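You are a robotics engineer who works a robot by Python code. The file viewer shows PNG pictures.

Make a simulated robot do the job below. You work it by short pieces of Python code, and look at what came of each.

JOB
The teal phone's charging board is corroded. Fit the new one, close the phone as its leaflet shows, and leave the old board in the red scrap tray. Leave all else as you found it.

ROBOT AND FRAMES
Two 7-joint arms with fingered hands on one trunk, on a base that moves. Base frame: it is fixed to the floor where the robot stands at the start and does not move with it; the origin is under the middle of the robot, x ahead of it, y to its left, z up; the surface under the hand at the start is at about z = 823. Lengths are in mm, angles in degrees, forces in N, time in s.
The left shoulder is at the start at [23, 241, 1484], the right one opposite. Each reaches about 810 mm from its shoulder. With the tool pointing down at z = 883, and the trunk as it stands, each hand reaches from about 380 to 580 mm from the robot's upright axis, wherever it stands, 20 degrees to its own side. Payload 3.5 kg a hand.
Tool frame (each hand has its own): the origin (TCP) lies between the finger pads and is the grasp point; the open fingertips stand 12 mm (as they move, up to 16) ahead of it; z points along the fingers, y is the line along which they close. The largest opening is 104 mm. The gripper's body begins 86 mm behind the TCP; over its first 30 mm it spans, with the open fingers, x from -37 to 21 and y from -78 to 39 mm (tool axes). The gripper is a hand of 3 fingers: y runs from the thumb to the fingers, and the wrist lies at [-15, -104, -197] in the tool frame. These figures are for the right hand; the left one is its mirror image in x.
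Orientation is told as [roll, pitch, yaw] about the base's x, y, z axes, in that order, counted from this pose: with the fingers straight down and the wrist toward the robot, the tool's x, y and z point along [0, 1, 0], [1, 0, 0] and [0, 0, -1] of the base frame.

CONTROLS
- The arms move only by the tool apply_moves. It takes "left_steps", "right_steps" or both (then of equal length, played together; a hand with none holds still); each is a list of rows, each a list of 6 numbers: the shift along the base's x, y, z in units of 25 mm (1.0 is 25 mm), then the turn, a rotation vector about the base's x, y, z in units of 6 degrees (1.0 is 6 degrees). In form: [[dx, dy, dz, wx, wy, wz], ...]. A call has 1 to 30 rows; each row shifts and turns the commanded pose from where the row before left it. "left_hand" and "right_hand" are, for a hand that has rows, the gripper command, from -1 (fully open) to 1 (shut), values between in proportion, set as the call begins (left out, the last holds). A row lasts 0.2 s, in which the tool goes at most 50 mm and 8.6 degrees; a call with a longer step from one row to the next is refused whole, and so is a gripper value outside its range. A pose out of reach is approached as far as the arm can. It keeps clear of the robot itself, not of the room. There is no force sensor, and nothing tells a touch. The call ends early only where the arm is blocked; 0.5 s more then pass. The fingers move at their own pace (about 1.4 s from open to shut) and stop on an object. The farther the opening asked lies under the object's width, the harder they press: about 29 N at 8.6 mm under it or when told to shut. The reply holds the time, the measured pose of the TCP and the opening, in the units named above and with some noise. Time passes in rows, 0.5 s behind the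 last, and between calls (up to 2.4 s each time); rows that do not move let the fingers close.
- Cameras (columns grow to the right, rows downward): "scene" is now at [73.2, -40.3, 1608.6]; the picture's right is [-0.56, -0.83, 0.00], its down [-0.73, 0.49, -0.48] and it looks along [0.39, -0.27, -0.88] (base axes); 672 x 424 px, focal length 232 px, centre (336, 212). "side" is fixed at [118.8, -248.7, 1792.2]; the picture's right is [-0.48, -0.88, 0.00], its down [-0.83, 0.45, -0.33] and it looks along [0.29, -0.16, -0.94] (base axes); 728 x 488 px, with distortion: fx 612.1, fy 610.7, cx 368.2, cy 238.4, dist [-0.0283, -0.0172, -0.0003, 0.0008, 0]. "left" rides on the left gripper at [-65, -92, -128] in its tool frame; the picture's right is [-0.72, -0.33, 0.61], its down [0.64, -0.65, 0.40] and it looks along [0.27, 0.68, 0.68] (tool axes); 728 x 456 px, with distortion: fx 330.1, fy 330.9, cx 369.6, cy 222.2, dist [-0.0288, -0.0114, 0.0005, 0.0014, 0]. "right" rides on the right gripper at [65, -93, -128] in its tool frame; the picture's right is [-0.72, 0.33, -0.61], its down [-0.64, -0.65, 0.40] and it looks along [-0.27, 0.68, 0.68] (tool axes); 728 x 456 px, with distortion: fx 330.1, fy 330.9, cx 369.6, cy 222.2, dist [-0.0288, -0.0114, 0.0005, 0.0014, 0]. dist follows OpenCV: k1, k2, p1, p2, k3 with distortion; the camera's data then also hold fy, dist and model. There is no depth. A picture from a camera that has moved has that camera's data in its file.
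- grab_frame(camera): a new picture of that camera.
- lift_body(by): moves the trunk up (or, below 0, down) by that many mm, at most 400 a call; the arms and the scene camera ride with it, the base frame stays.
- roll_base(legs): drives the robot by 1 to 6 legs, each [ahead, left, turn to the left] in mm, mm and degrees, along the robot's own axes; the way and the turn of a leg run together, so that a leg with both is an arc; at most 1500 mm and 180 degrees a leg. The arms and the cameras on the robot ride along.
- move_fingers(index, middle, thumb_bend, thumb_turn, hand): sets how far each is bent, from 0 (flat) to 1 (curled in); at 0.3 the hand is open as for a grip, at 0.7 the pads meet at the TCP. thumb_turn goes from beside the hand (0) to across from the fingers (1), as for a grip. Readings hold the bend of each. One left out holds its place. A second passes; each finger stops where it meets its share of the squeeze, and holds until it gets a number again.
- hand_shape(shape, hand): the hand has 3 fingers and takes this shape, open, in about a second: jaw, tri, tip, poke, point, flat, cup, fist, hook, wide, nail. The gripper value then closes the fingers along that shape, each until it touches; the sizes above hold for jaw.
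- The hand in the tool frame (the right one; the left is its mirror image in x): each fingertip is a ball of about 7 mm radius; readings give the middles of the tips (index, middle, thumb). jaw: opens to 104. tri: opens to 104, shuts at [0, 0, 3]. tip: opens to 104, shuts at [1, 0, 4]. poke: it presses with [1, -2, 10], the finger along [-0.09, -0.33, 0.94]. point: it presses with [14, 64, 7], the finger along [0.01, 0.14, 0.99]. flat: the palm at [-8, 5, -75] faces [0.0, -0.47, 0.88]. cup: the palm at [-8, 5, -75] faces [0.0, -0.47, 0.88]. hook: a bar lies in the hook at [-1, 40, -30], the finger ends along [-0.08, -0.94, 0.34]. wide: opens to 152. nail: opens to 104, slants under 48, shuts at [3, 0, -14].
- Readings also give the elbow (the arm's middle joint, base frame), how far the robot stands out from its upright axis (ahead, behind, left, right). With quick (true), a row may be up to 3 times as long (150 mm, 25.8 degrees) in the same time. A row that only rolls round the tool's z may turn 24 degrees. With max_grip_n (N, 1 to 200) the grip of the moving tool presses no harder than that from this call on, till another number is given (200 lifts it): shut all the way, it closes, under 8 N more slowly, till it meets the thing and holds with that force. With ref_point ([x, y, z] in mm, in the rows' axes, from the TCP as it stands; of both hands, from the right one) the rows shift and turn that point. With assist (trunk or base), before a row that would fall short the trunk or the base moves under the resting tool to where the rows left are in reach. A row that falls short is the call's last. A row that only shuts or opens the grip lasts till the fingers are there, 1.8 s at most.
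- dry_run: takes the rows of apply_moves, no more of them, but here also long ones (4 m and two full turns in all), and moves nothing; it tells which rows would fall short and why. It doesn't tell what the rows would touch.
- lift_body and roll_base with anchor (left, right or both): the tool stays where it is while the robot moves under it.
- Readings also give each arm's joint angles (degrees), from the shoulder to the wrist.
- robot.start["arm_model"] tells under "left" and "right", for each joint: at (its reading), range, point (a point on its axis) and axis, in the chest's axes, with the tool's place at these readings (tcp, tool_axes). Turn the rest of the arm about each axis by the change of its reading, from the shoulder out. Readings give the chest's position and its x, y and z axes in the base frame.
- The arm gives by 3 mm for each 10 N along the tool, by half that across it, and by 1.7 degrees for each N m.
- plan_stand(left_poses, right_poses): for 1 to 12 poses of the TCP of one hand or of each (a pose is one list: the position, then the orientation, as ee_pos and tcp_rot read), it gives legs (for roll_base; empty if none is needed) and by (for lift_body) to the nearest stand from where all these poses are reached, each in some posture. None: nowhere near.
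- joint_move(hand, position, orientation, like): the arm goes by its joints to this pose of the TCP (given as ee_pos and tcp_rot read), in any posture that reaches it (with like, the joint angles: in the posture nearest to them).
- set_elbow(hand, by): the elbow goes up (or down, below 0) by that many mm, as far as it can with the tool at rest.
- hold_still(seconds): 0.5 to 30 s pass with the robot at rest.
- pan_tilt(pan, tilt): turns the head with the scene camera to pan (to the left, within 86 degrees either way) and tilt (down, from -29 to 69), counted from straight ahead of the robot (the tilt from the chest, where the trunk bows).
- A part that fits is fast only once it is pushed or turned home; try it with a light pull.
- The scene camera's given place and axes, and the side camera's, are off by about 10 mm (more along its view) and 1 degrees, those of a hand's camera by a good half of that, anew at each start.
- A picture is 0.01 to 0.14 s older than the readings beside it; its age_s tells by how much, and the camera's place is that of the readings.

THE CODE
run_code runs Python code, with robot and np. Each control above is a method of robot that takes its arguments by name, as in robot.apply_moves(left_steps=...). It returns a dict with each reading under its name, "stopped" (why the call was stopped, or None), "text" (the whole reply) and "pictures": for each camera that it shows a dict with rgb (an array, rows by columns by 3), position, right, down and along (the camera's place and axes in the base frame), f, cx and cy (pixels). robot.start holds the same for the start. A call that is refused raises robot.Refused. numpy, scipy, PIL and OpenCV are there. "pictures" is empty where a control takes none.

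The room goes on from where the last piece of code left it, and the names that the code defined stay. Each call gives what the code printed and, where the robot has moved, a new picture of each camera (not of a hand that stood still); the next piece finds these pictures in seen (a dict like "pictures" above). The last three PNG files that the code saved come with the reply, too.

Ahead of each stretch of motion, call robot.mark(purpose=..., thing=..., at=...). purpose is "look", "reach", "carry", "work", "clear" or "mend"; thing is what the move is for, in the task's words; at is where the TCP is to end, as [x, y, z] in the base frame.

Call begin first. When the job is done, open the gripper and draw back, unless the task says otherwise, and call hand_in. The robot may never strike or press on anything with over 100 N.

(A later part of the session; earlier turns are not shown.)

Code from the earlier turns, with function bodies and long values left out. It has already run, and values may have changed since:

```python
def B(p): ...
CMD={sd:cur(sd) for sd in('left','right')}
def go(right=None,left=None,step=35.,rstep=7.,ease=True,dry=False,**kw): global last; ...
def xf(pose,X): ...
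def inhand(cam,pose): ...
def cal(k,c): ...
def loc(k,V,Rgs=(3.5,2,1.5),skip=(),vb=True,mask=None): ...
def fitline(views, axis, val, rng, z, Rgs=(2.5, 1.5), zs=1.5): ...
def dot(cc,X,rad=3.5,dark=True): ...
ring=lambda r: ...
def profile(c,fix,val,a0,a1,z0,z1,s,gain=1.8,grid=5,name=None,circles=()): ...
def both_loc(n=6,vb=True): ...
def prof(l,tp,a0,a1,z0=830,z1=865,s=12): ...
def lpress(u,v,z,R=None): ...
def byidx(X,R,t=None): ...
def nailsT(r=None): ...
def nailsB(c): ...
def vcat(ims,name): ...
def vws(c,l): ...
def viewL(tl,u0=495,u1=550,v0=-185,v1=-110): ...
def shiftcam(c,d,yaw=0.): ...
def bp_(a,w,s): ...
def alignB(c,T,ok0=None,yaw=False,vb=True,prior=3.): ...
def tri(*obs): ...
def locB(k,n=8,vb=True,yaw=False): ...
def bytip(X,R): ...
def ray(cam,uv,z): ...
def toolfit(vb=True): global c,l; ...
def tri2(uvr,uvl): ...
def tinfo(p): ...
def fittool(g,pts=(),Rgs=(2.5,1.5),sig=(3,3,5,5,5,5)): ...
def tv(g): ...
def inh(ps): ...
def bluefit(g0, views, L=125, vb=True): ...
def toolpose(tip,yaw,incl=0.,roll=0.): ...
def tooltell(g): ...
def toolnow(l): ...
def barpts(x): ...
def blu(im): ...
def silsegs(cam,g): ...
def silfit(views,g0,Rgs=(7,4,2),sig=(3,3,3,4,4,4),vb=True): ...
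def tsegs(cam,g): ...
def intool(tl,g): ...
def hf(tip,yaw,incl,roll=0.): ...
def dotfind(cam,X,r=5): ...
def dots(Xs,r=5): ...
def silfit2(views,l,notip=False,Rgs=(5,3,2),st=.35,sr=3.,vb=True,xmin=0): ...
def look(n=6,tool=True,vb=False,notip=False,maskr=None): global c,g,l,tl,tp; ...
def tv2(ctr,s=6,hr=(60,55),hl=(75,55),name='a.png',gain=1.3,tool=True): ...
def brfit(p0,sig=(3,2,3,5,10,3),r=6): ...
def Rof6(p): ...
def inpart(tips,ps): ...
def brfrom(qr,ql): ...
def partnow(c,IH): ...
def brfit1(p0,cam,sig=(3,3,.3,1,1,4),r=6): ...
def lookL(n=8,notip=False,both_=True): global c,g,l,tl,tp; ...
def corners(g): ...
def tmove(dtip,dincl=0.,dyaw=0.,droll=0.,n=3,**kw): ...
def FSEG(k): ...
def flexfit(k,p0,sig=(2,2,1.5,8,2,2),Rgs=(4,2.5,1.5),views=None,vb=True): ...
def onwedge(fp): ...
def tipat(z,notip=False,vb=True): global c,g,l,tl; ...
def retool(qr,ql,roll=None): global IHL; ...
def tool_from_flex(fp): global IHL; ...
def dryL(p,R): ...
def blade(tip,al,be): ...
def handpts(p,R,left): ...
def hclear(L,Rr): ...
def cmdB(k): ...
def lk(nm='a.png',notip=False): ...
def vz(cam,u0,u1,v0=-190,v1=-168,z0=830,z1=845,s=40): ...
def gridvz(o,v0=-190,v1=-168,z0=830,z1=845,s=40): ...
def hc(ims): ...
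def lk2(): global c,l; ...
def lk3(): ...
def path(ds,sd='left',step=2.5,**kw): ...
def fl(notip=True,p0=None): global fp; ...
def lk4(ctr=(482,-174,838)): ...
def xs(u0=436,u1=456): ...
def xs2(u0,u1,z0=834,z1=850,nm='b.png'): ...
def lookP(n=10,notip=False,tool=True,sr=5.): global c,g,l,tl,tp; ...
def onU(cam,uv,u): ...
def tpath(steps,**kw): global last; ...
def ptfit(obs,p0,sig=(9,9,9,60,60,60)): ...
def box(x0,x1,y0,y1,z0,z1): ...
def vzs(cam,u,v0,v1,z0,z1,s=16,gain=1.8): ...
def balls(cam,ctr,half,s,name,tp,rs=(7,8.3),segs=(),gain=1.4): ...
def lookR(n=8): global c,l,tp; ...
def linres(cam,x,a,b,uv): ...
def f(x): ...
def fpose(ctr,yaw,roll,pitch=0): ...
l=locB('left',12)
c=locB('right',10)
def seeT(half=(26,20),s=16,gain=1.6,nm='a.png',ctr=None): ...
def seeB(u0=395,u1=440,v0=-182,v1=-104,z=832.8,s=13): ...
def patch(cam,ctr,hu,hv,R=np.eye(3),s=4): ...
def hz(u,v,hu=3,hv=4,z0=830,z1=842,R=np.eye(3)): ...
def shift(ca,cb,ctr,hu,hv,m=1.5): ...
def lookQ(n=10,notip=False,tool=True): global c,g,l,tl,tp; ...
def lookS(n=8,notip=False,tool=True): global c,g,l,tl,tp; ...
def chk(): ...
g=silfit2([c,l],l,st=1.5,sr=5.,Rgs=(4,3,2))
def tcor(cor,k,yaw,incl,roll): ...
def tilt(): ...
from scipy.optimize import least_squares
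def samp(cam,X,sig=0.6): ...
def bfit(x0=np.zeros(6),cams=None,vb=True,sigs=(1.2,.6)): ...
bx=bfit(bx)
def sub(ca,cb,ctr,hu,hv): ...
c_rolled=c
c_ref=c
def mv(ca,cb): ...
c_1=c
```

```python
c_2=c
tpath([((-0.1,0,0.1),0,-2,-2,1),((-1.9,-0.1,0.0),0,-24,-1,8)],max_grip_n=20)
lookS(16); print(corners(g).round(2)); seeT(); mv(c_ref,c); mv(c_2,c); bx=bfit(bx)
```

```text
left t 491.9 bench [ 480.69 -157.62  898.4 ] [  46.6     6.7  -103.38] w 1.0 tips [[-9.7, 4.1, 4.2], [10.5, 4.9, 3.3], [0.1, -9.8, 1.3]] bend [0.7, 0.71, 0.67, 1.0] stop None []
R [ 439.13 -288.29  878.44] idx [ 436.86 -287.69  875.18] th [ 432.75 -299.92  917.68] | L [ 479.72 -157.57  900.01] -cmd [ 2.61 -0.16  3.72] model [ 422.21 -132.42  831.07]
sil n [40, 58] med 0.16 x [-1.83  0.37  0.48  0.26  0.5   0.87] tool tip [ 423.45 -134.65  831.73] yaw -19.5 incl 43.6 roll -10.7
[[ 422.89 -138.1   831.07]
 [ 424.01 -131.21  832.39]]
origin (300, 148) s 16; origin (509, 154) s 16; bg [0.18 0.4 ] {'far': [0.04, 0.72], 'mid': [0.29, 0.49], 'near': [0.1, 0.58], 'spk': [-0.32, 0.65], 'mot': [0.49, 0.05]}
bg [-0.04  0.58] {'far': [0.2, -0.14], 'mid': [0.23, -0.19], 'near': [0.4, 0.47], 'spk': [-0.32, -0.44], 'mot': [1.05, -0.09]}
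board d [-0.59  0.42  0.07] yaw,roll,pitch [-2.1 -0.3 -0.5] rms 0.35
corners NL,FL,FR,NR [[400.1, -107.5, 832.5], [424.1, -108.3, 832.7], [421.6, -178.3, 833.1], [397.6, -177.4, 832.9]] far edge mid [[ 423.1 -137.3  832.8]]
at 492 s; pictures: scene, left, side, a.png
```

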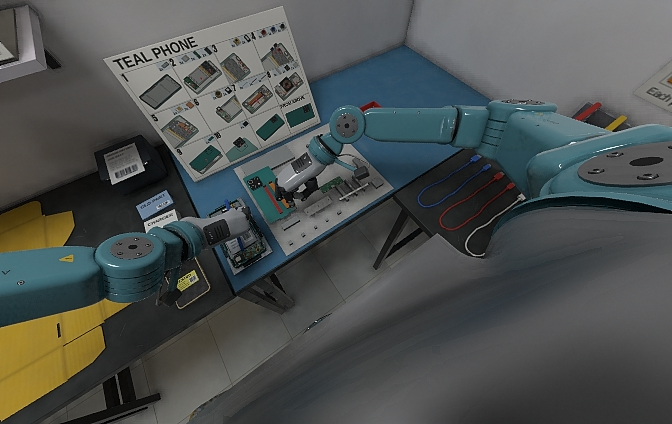

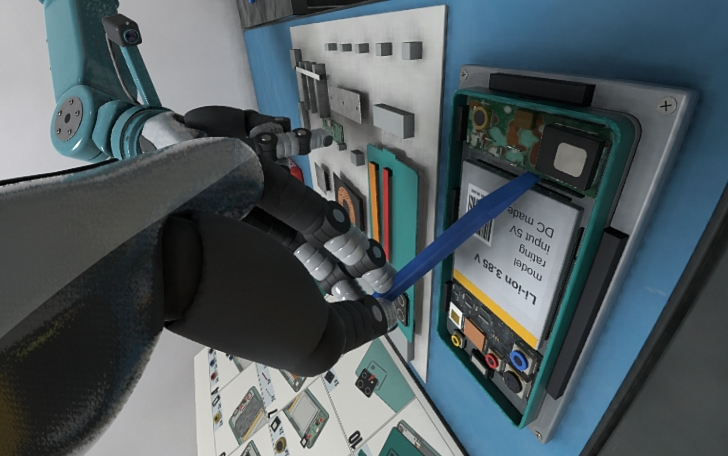

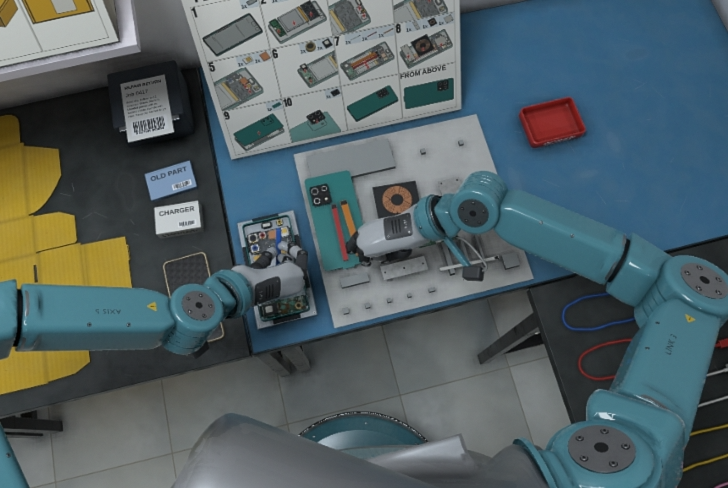

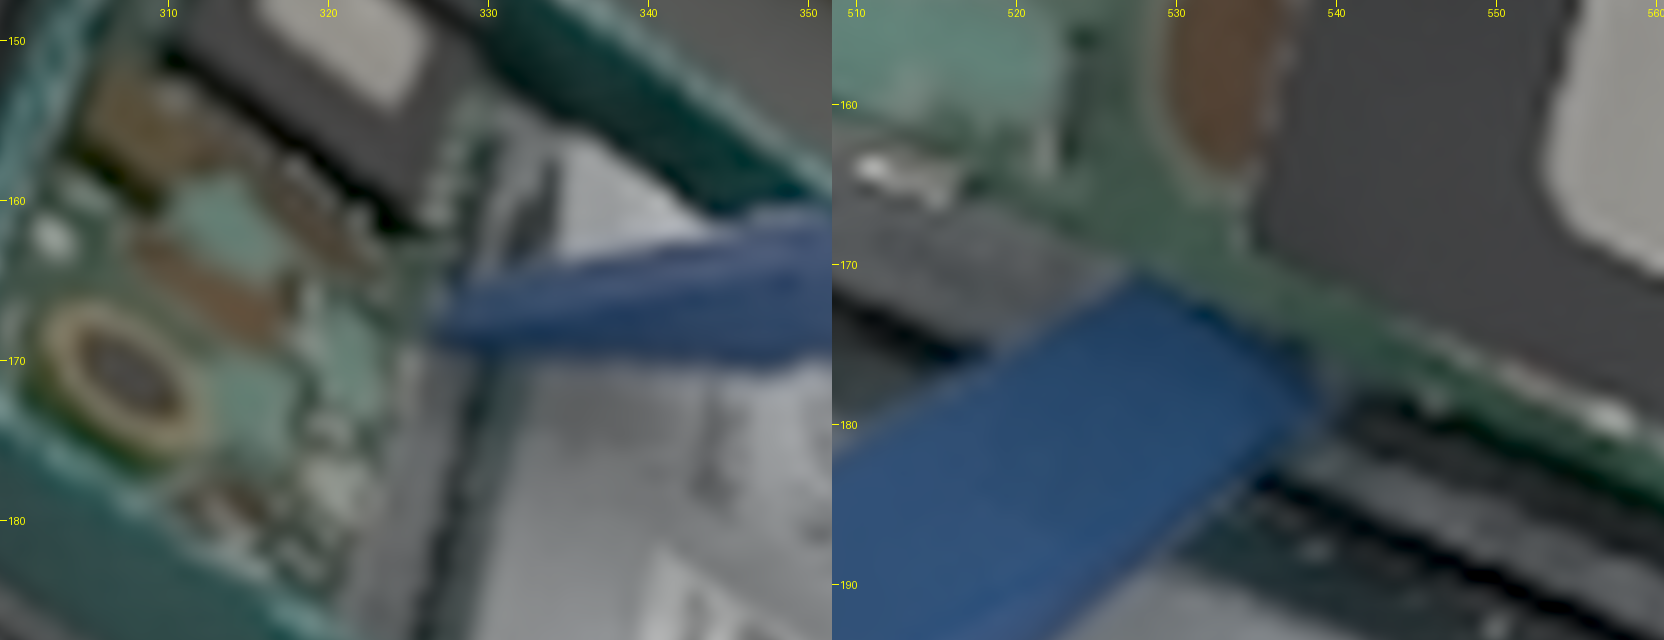

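```python
tpath([((3.2,-0.3,3.2),0,3,1,1),((1.6,-0.9,1.6),0,19,10,5)],max_grip_n=20)
lookS(); print(corners(g).round(2)); seeT(); bx=bfit(bx); print(inhand(l,g)[0].round(1))
```

```text
left t 493.6 bench [ 486.1  -131.16  903.2 ] [ 45.8   -1.1  -89.08] w 1.2 tips [[-4.7, 4.7, 4.2], [10.0, 3.5, 2.4], [-2.8, -9.2, 1.5]] bend [0.7, 0.71, 0.67, 1.0] stop None []
R [ 439.   -287.97  878.4 ] idx [ 436.74 -287.37  875.14] th [ 432.64 -299.59  917.64] | L [ 485.26 -132.24  903.43] -cmd [-1.53  1.19  1.98] model [ 422.31 -131.42  834.67]
sil n [53, 56] med 0.16 x [-1.03  0.05  0.51 -0.52  0.5  12.32] tool tip [ 426.58 -151.51  835.2 ] yaw 17.8 incl 42.8 roll 4.1
[[ 427.44 -154.95  835.46]
 [ 425.73 -148.08  834.94]]
origin (303, 157) s 16; origin (482, 135) s 16; board d [-0.81  0.18 -0.09] yaw,roll,pitch [-2.4 -0.3 -0.4] rms 0.31
corners NL,FL,FR,NR [[400.1, -107.6, 832.4], [424.1, -108.7, 832.5], [421.2, -178.6, 832.9], [397.2, -177.6, 832.7]] far edge mid [[ 422.9 -137.6  832.7]]
[-90.2  17.2   5.8]
at 494 s; pictures: scene, left, side, a.png
```

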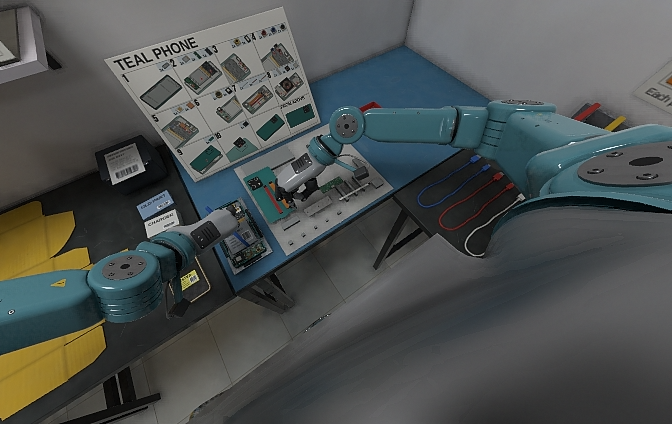

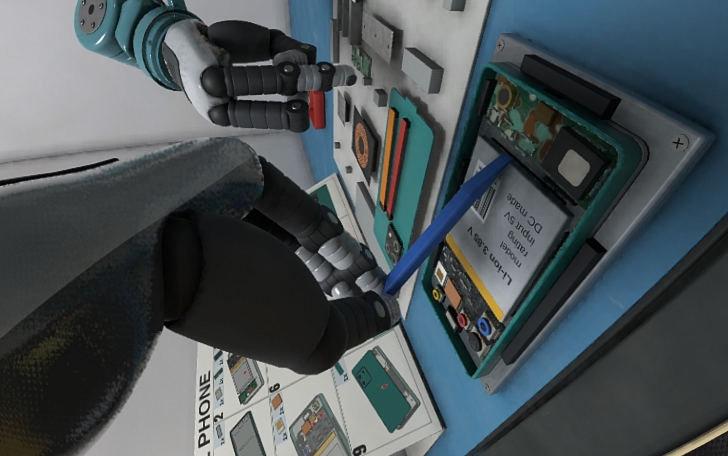

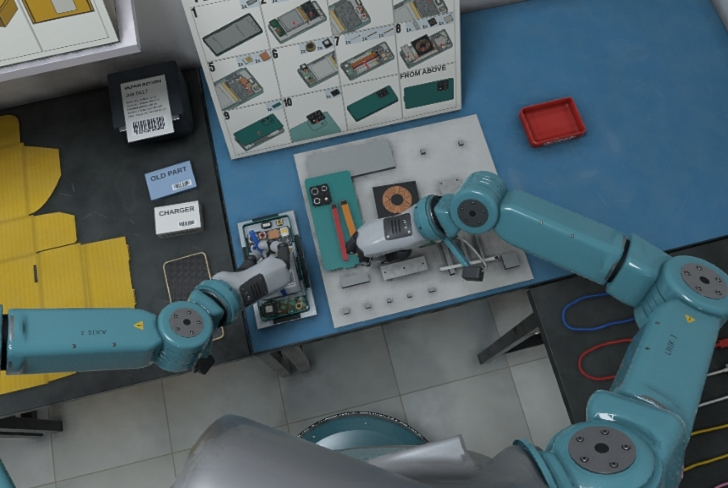

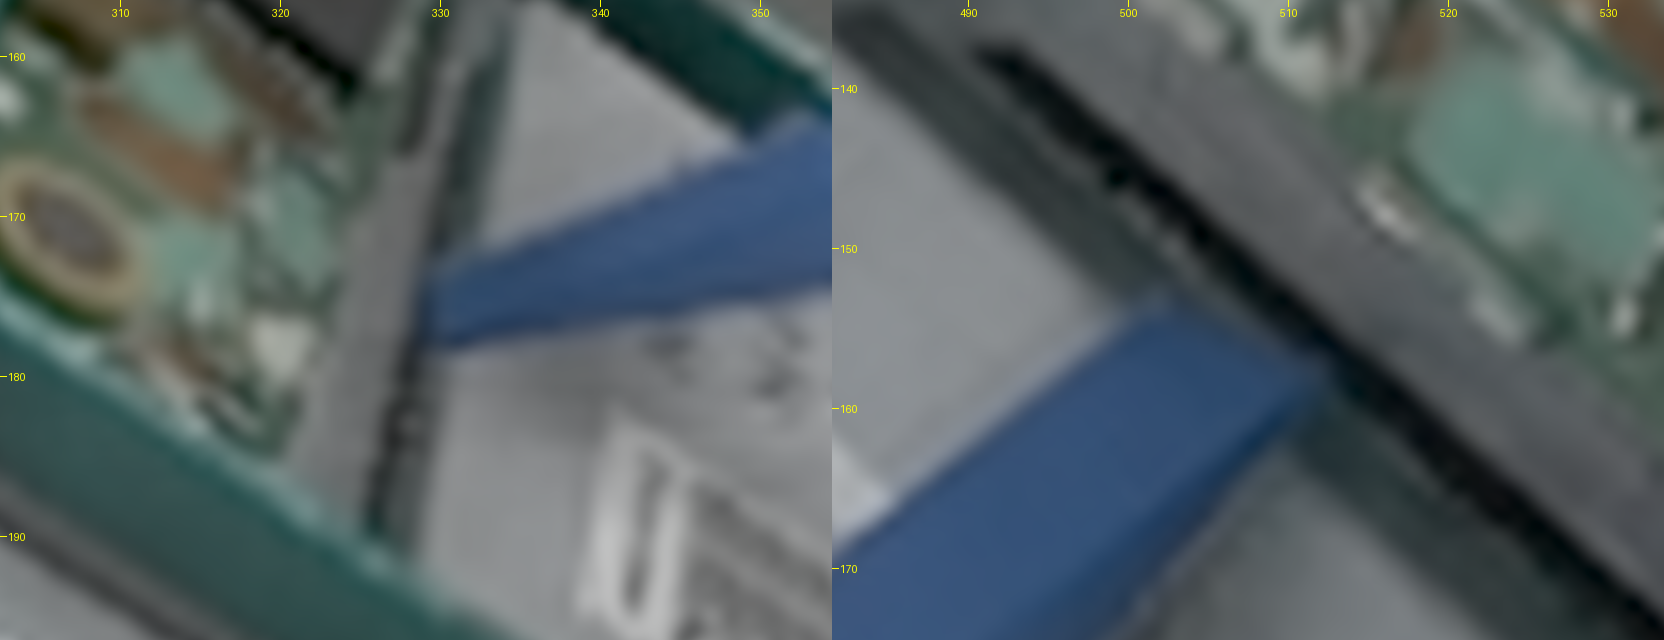

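```python
IHL=inhand(l,g); off=l['tcp']-B(CMD['left'][0])
p,R=hf((425.2,-136,836.0),3,37,0); print(p.round(1),hclear((p,R),cmdB('right')))
go(left=[(p-off*np.array([.5,.5,1]),R)],step=8,rstep=4,max_grip_n=20)
lookS(); print(corners(g).round(2)); seeT(); print(inhand(l,g)[0].round(1))
```

```text
[ 493.5 -132.8  897.6] (np.float64(54.0), (np.int64(1), np.int64(1)), array([ 462., -164.,  928.]), array([ 446., -266.,  927.]))
left t 495.1 bench [ 491.84 -133.67  896.3 ] [  39.2     1.9  -100.18] w 0.9 tips [[-4.7, 4.7, 4.2], [11.5, 4.5, 2.8], [-1.9, -9.5, 2.3]] bend [0.7, 0.71, 0.67, 1.0] stop None []
R [ 438.93 -288.27  878.61] idx [ 436.66 -287.66  875.36] th [ 432.55 -299.88  917.85] | L [ 492.56 -133.36  897.23] -cmd [-1.68  0.03  1.57] model [ 424.54 -136.49  835.31]
sil n [52, 59] med 0.11 x [ 0.28  0.03  0.07 -0.19 -0.83 -2.48] tool tip [ 423.25 -132.46  836.33] yaw -0.1 incl 36.4 roll -1.8
[[ 423.33 -136.01  836.22]
 [ 423.18 -128.91  836.44]]
origin (303, 143) s 16; origin (487, 136) s 16; [-91.2  13.4   3.9]
at 495 s; pictures: scene, left, side, a.png
```

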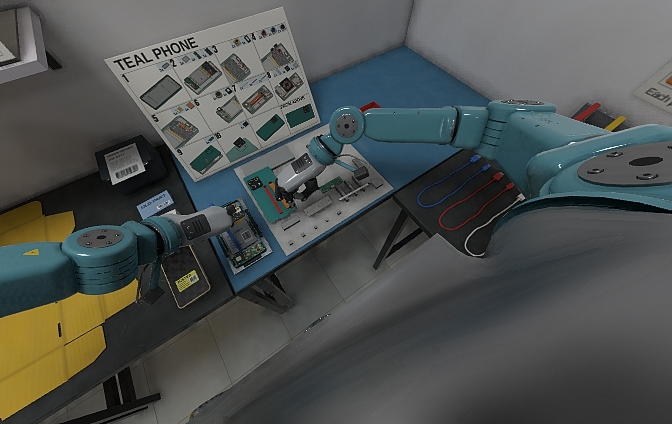

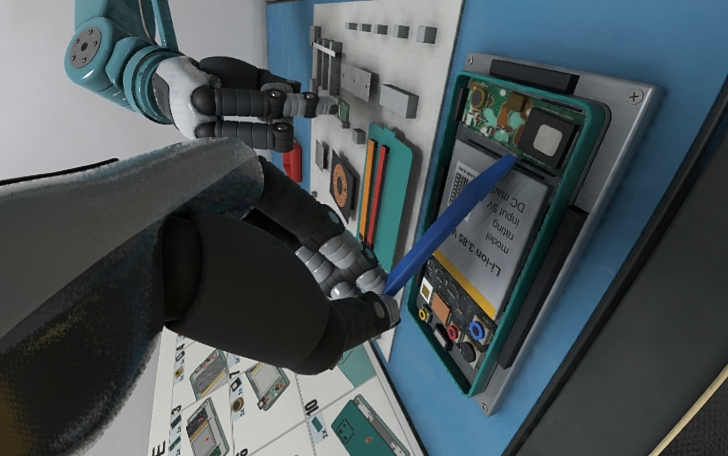

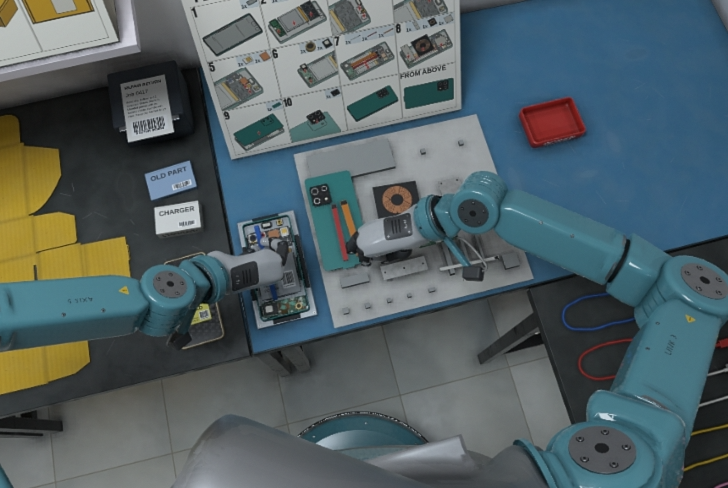

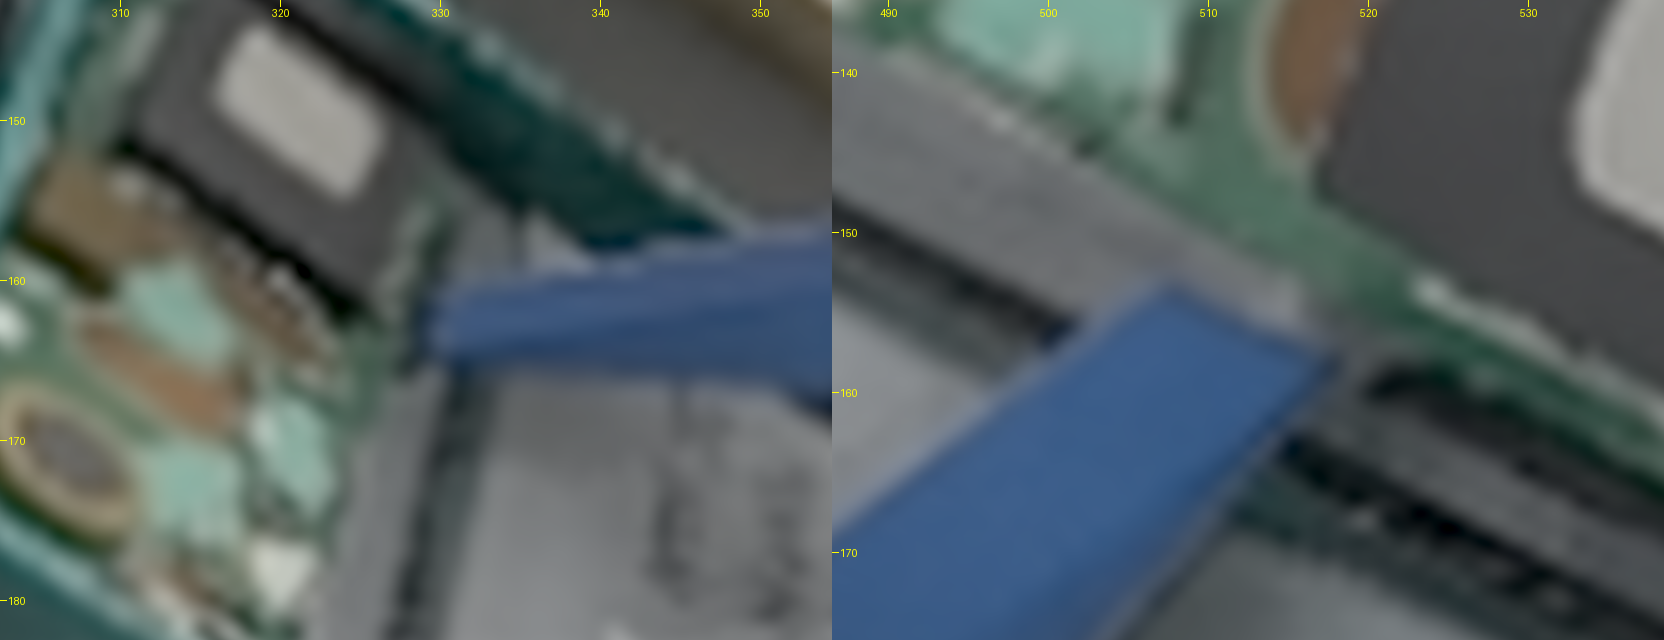

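```python
IHL=inhand(l,g)
tpath([((2.3,-3.8,-3.0),0,3.5,2,3),((-1.5,0,-2.2),0,0,0,2)],max_grip_n=20)
lookS(); print(corners(g).round(2)); seeT(); print(inhand(l,g)[0].round(1))
```

```text
left t 496.6 bench [ 494.37 -133.1   891.6 ] [ 39.5    0.4  -97.98] w 1.2 tips [[-5.1, 4.2, 4.1], [10.3, 6.4, 3.2], [0.2, -9.4, 2.2]] bend [0.71, 0.7, 0.67, 1.0] stop None []
R [ 438.89 -288.12  878.59] idx [ 436.63 -287.51  875.34] th [ 432.51 -299.73  917.83] | L [ 494.53 -132.52  891.36] -cmd [-0.41  0.14  0.89] model [ 425.35 -135.82  830.4 ]
sil n [47, 59] med 0.18 x [ -1.2    1.11  -0.26  -0.71  -1.59 -10.62] tool tip [ 425.13 -119.41  834.14] yaw -9.6 incl 34.0 roll -7.1
[[ 424.83 -122.92  833.7 ]
 [ 425.43 -115.9   834.57]]
origin (305, 139) s 16; origin (508, 152) s 16; [-90.9  -2.8  -0.5]
at 497 s; pictures: scene, left, side, a.png
```

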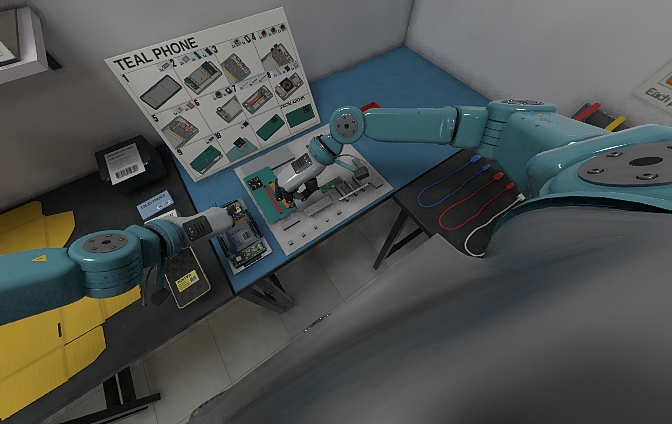

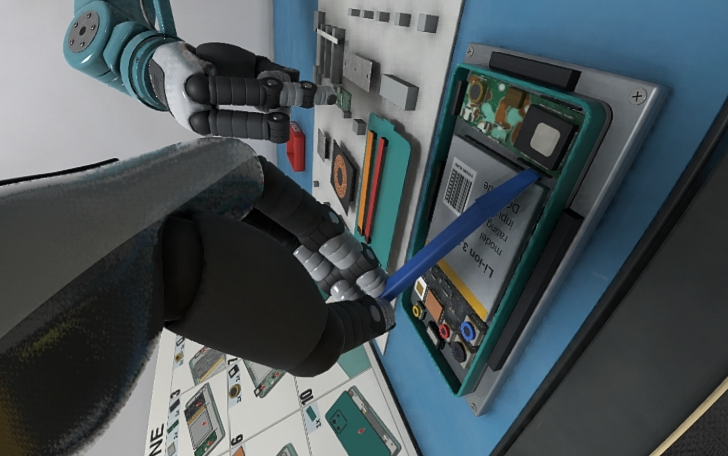

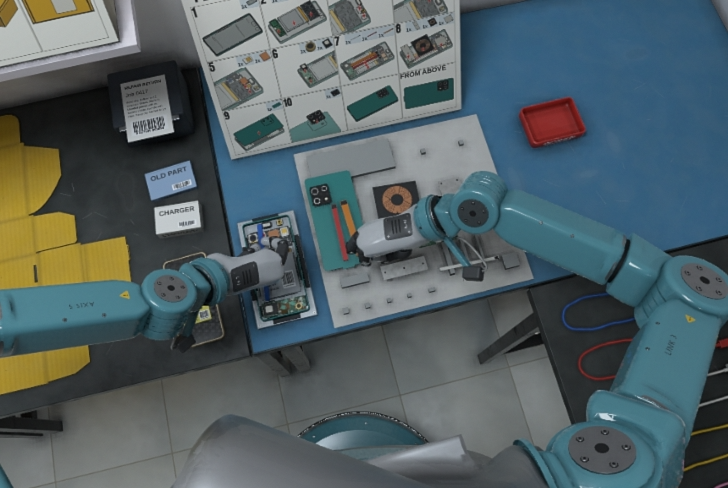

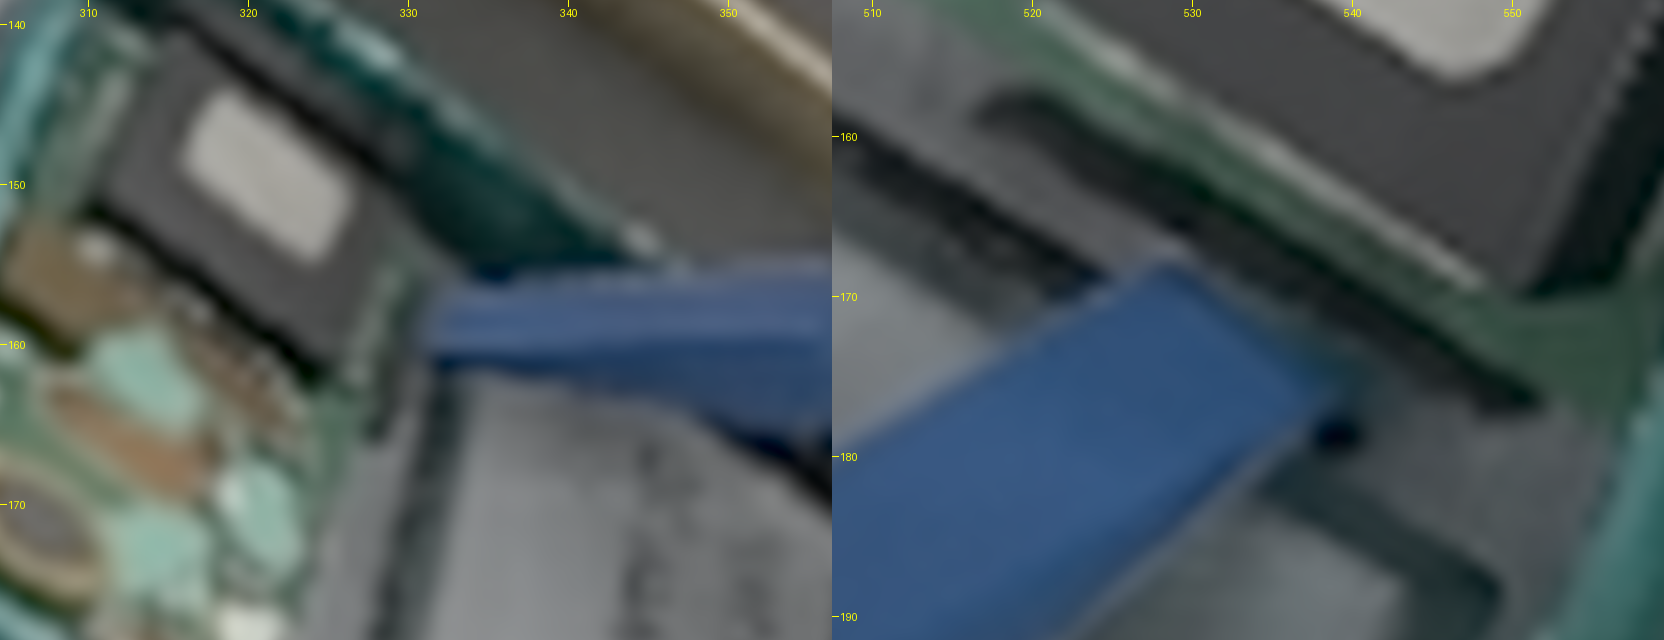

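```python
IHL=inhand(l,g)
tpath([((0,-2,2.0),1,2,1,1),((0.0,-14.8,-1.2),2.8,10.5,6,6)],max_grip_n=20)
lookS(); print(corners(g).round(2)); seeT(); print(inhand(l,g)[0].round(1))
```

```text
left t 498.5 bench [ 491.8  -133.16  896.4 ] [ 43.2   -5.4  -89.58] w 0.9 tips [[-5.1, 4.2, 4.1], [11.1, 5.2, 3.7], [1.0, -10.1, 2.2]] bend [0.71, 0.7, 0.67, 1.0] stop None []
R [ 438.85 -288.04  878.62] idx [ 436.59 -287.44  875.36] th [ 432.47 -299.66  917.86] | L [ 491.48 -132.98  897.97] -cmd [-0.52  0.34  2.06] model [ 424.9  -136.31  836.17]
sil n [53, 58] med 0.19 x [-0.31 -0.17 -0.1   0.17  0.27  1.14] tool tip [ 425.62 -137.99  835.92] yaw 4.6 incl 38.0 roll -0.2
[[ 425.92 -141.53  835.9 ]
 [ 425.33 -134.45  835.93]]
origin (305, 148) s 16; origin (505, 151) s 16; [-90.6  -1.2   0.3]
at 499 s; pictures: scene, left, side, a.png
```

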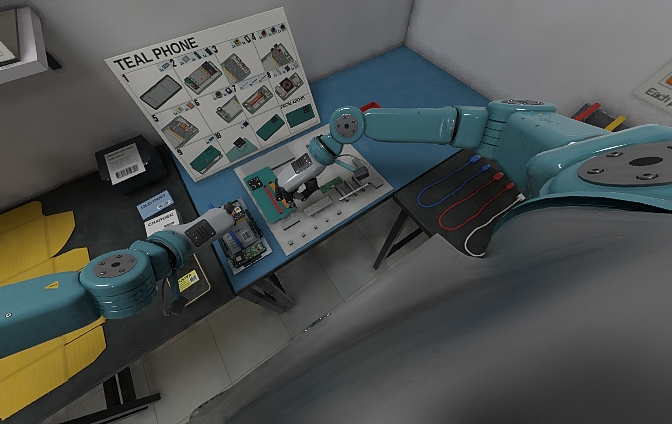

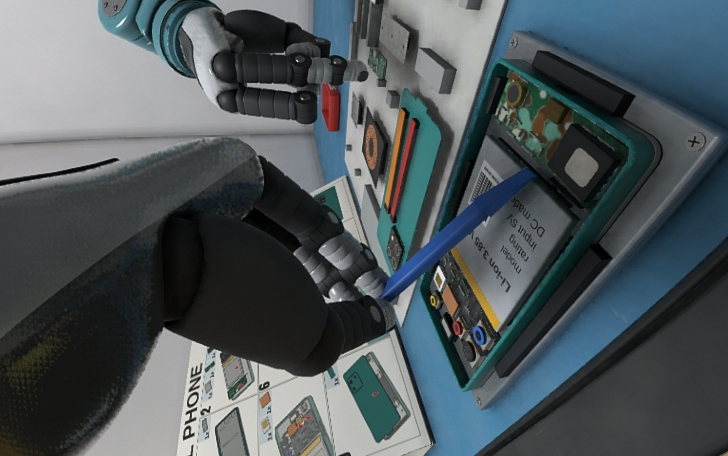

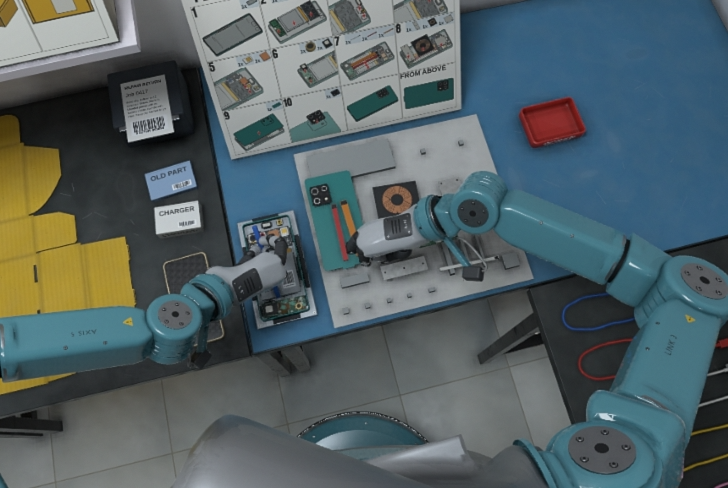

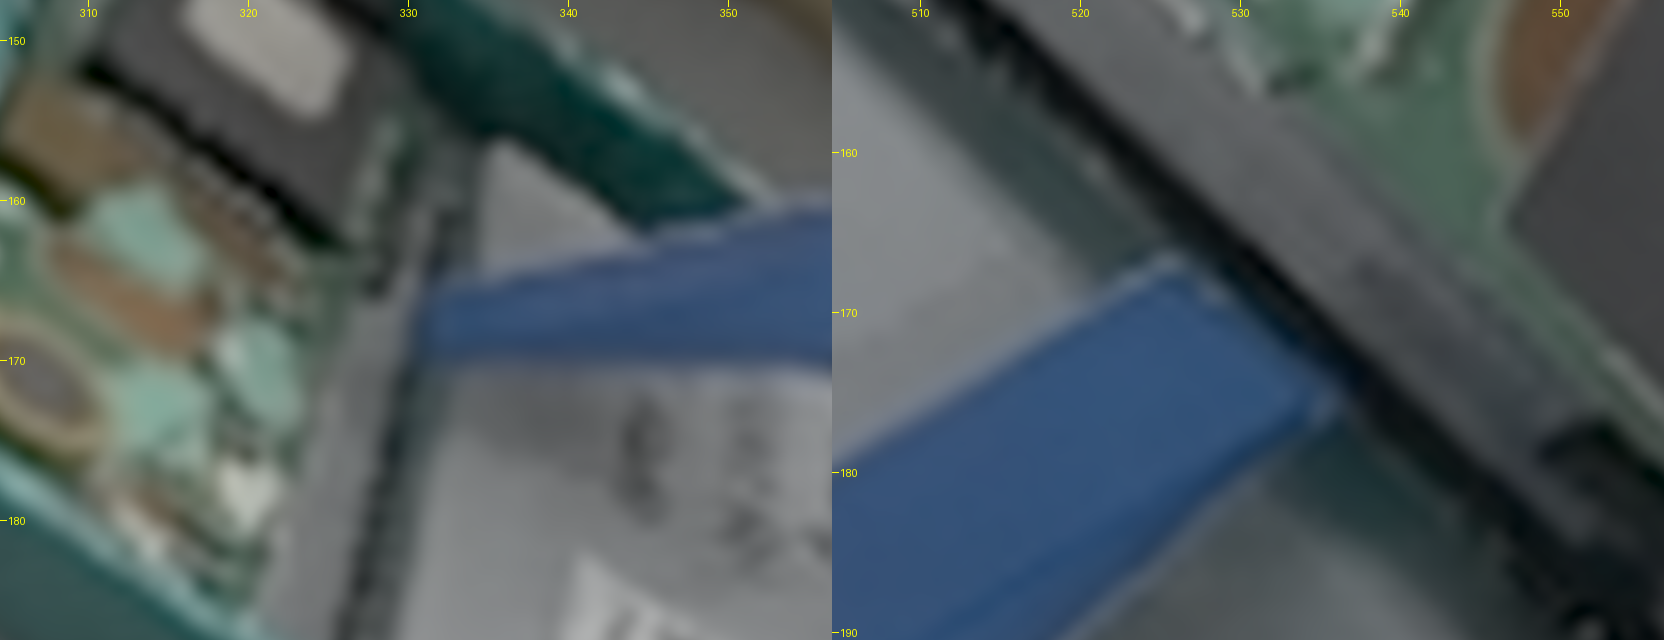

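```python
IHL=inhand(l,g)
tpath([((-1.2,1.7,-3.6),2,0,0,3),((-0.4,0,-1.6),0,0,0,2)],max_grip_n=20)
lookS(); print(corners(g).round(2)); seeT(); print(inhand(l,g)[0].round(1))
```

```text
left t 500.0 bench [ 488.46 -131.87  893.1 ] [ 45.1   -5.4  -89.78] w 0.9 tips [[-5.1, 4.2, 4.1], [11.1, 5.2, 3.7], [1.0, -10.1, 2.2]] bend [0.71, 0.7, 0.67, 1.0] stop None []
R [ 438.94 -288.1   878.58] idx [ 436.67 -287.5   875.32] th [ 432.56 -299.72  917.82] | L [ 488.26 -131.1   894.7 ] -cmd [0.06 0.7  1.72] model [ 424.44 -136.15  830.56]
sil n [58, 59] med 0.14 x [-0.32 -0.03 -0.06 -0.09 -1.32  0.25] tool tip [ 423.31 -136.63  832.37] yaw 5.0 incl 38.5 roll -0.0
[[ 423.63 -140.17  832.37]
 [ 423.   -133.09  832.37]]
origin (300, 148) s 16; origin (502, 148) s 16; [-90.2  -0.5  -1.8]
at 500 s; pictures: scene, left, side, a.png
```

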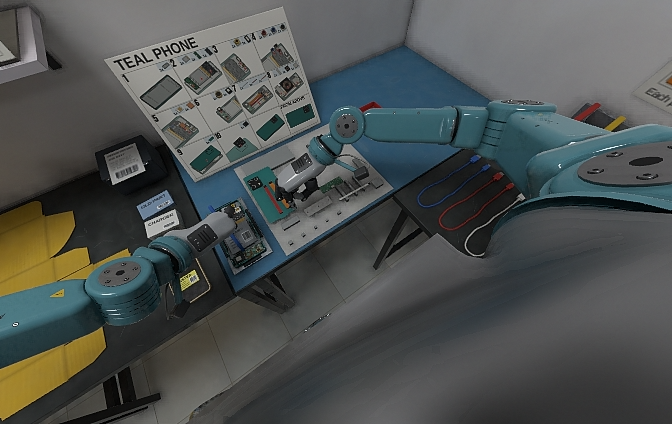

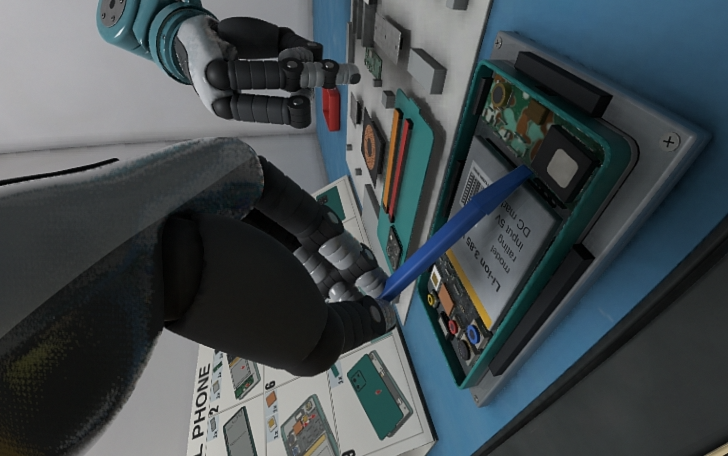

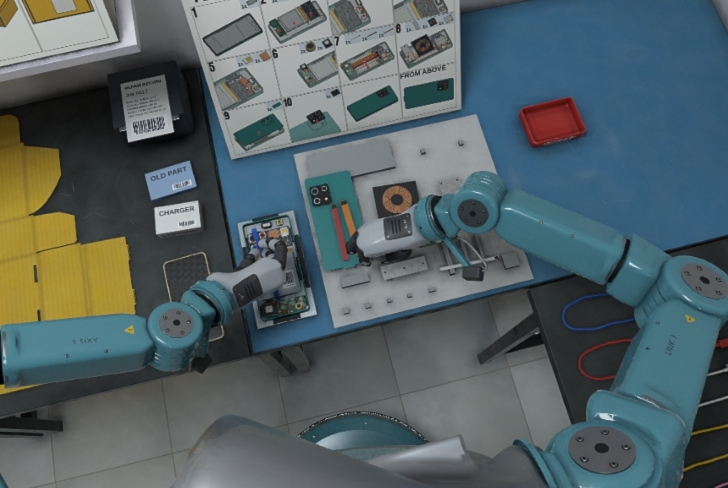

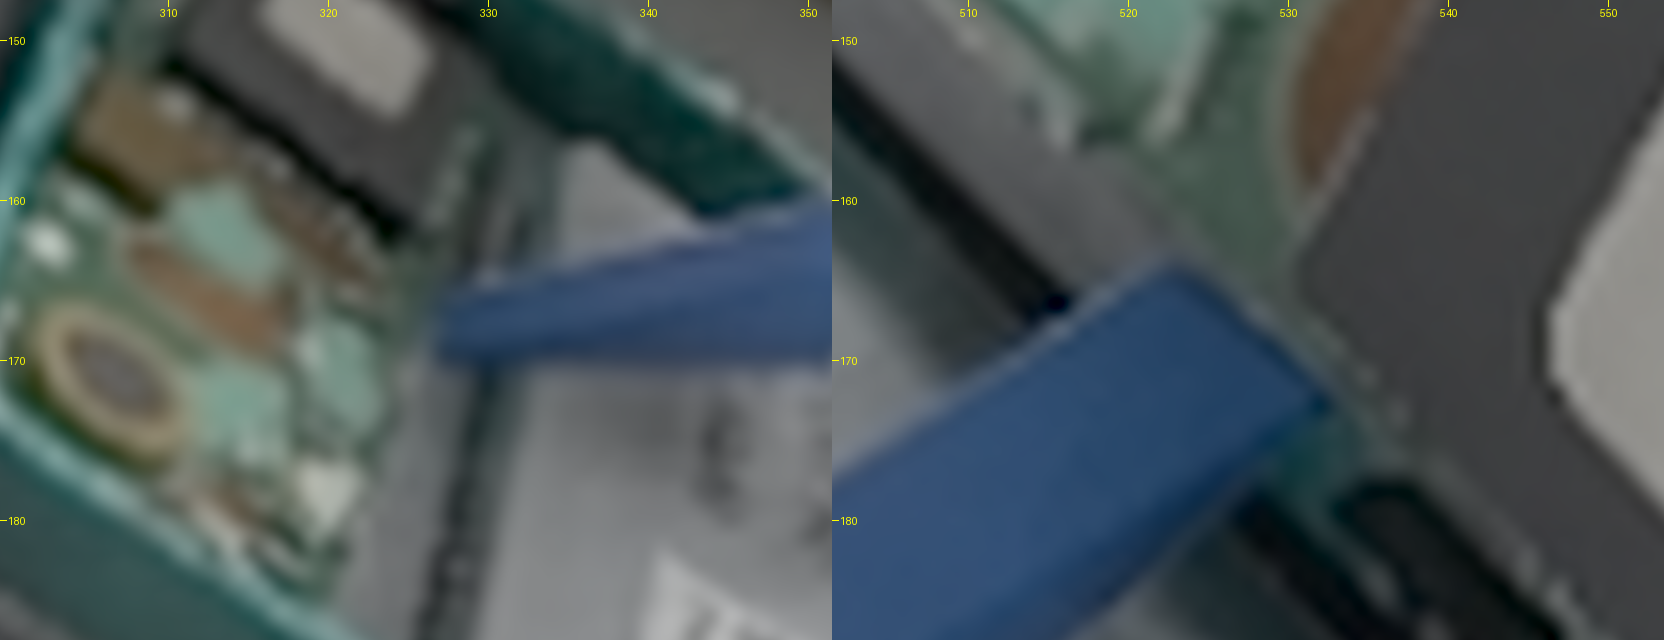

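```python
IHL=inhand(l,g)
tpath([((1.0,0.3,0.3),5,0,0,3),((-1.6,0.2,-1.9),0,0,0,2)],max_grip_n=20)
lookS(); print(corners(g).round(2)); seeT(); print(inhand(l,g)[0].round(1)); bx=bfit(bx); c_ref=c
```

```text
left t 501.3 bench [ 482.52 -131.69  898.4 ] [ 50.2   -4.6  -89.98] w 0.9 tips [[-5.1, 4.2, 4.1], [11.1, 5.2, 3.7], [1.0, -10.1, 2.2]] bend [0.71, 0.7, 0.67, 1.0] stop None []
R [ 438.98 -288.17  878.54] idx [ 436.72 -287.57  875.29] th [ 432.61 -299.79  917.78] | L [ 483.03 -130.92  900.02] -cmd [1.09 0.86 3.2 ] model [ 423.67 -135.73  832.29]
sil n [52, 59] med 0.13 x [-0.3  -0.08 -0.01 -0.23  0.04  0.44] tool tip [ 424.   -136.34  832.44] yaw 5.5 incl 43.5 roll -0.2
[[ 424.36 -139.88  832.42]
 [ 423.65 -132.81  832.45]]
origin (301, 149) s 16; origin (501, 148) s 16; [-89.9   0.1  -1.6]
board d [-0.18  0.07 -0.01] yaw,roll,pitch [-2.3 -0.8 -0.8] rms 0.33
corners NL,FL,FR,NR [[400.7, -107.8, 832.0], [424.7, -108.8, 832.4], [421.8, -178.7, 833.3], [397.8, -177.7, 833.0]] far edge mid [[ 423.5 -137.7  832.8]]
at 501 s; pictures: scene, left, side, a.png
```

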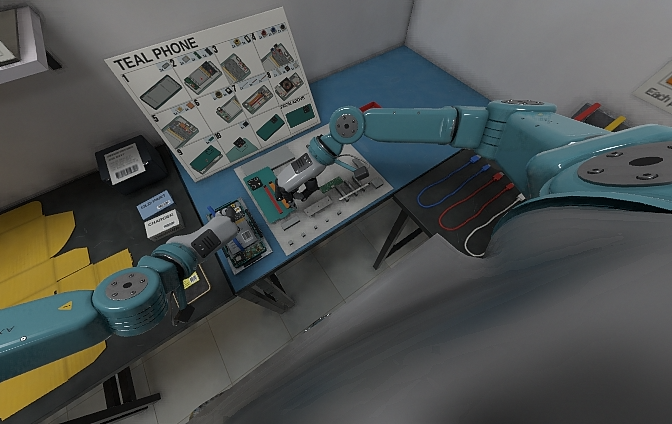

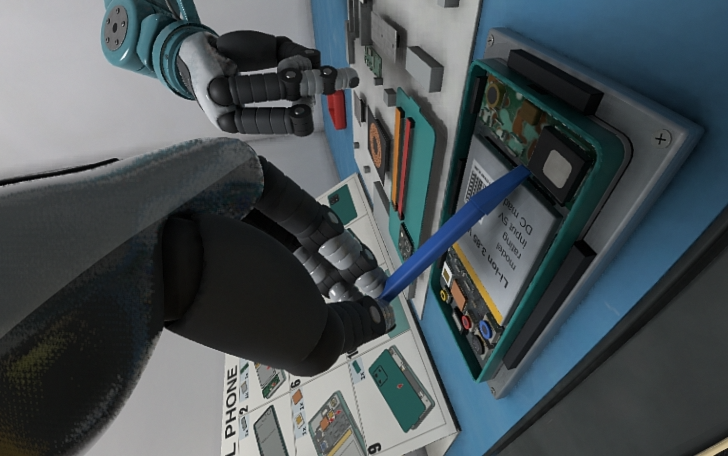

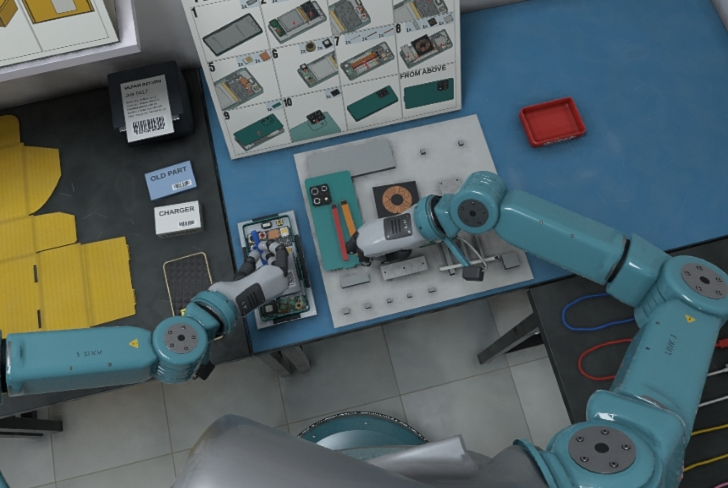

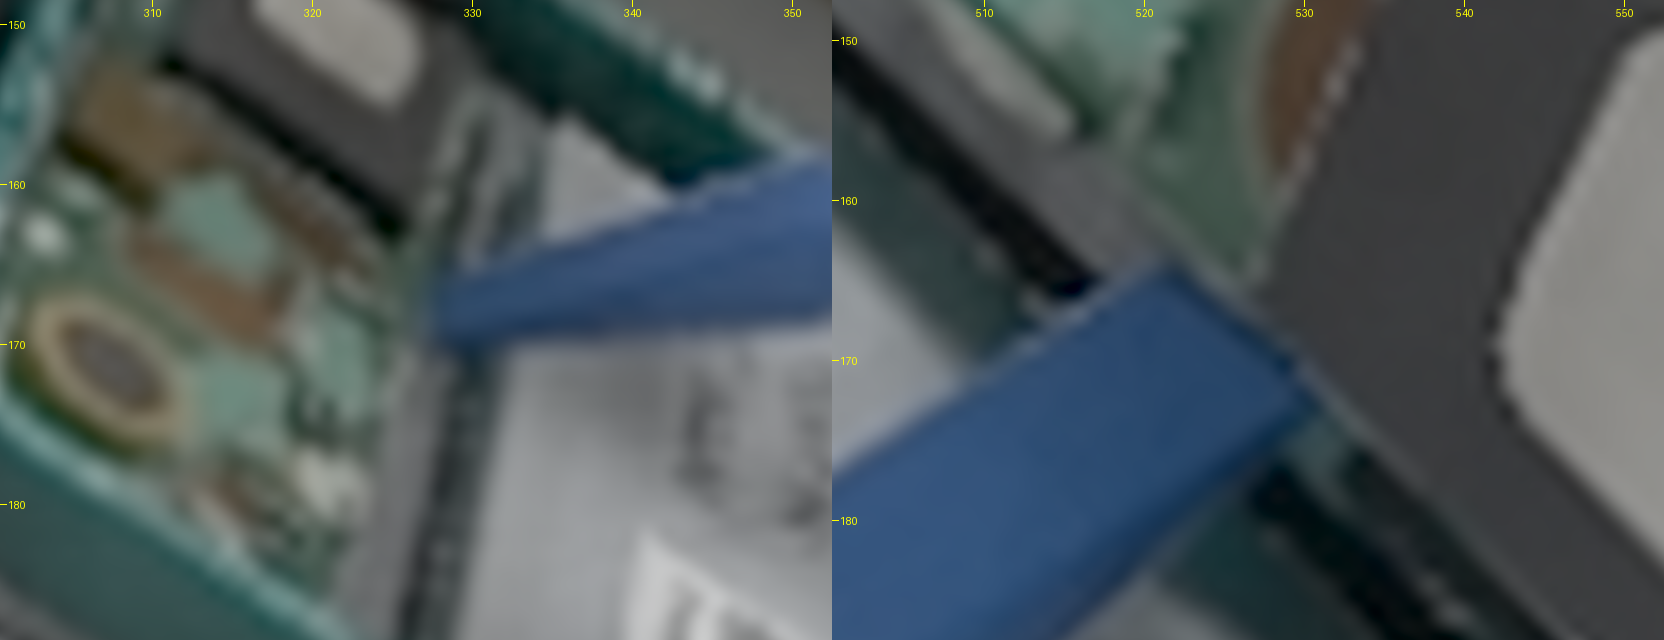

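```python
IHL=inhand(l,g)
tpath([((1.5,0.2,3.0),4,0,0,2),((1.3,0.3,0.0),3,0,0,2),((0,0,-3.2),0,0,0,2)],max_grip_n=20)
lookS(); print(corners(g).round(2)); seeT(); print(inhand(l,g)[0].round(1)); bx=bfit(bx); c_ref=c
```

```text
left t 502.7 bench [ 476.99 -131.5   905.9 ] [ 57.1   -4.3  -90.68] w 0.9 tips [[-5.1, 4.2, 4.1], [11.1, 5.2, 3.7], [1.0, -10.1, 2.2]] bend [0.71, 0.7, 0.67, 1.0] stop None []
R [ 438.91 -288.24  878.63] idx [ 436.65 -287.64  875.38] th [ 432.53 -299.86  917.87] | L [ 475.79 -131.46  905.76] -cmd [-0.31  0.66  2.42] model [ 425.45 -136.23  831.44]
sil n [52, 59] med 0.15 x [-0.14 -0.1   0.07  0.46 -0.6  -0.66] tool tip [ 424.58 -135.13  832.2 ] yaw 4.6 incl 49.9 roll -0.1
[[ 424.88 -138.67  832.19]
 [ 424.29 -131.6   832.21]]
origin (302, 148) s 16; origin (501, 148) s 16; [-89.7  -0.9  -2.8]
board d [0.02 0.1  0.09] yaw,roll,pitch [-2.5 -0.5 -0.8] rms 0.58
corners NL,FL,FR,NR [[401.0, -107.7, 832.3], [425.0, -108.8, 832.6], [421.9, -178.7, 833.3], [397.9, -177.6, 832.9]] far edge mid [[ 423.7 -137.7  832.9]]
at 503 s; pictures: scene, left, side, a.png
```

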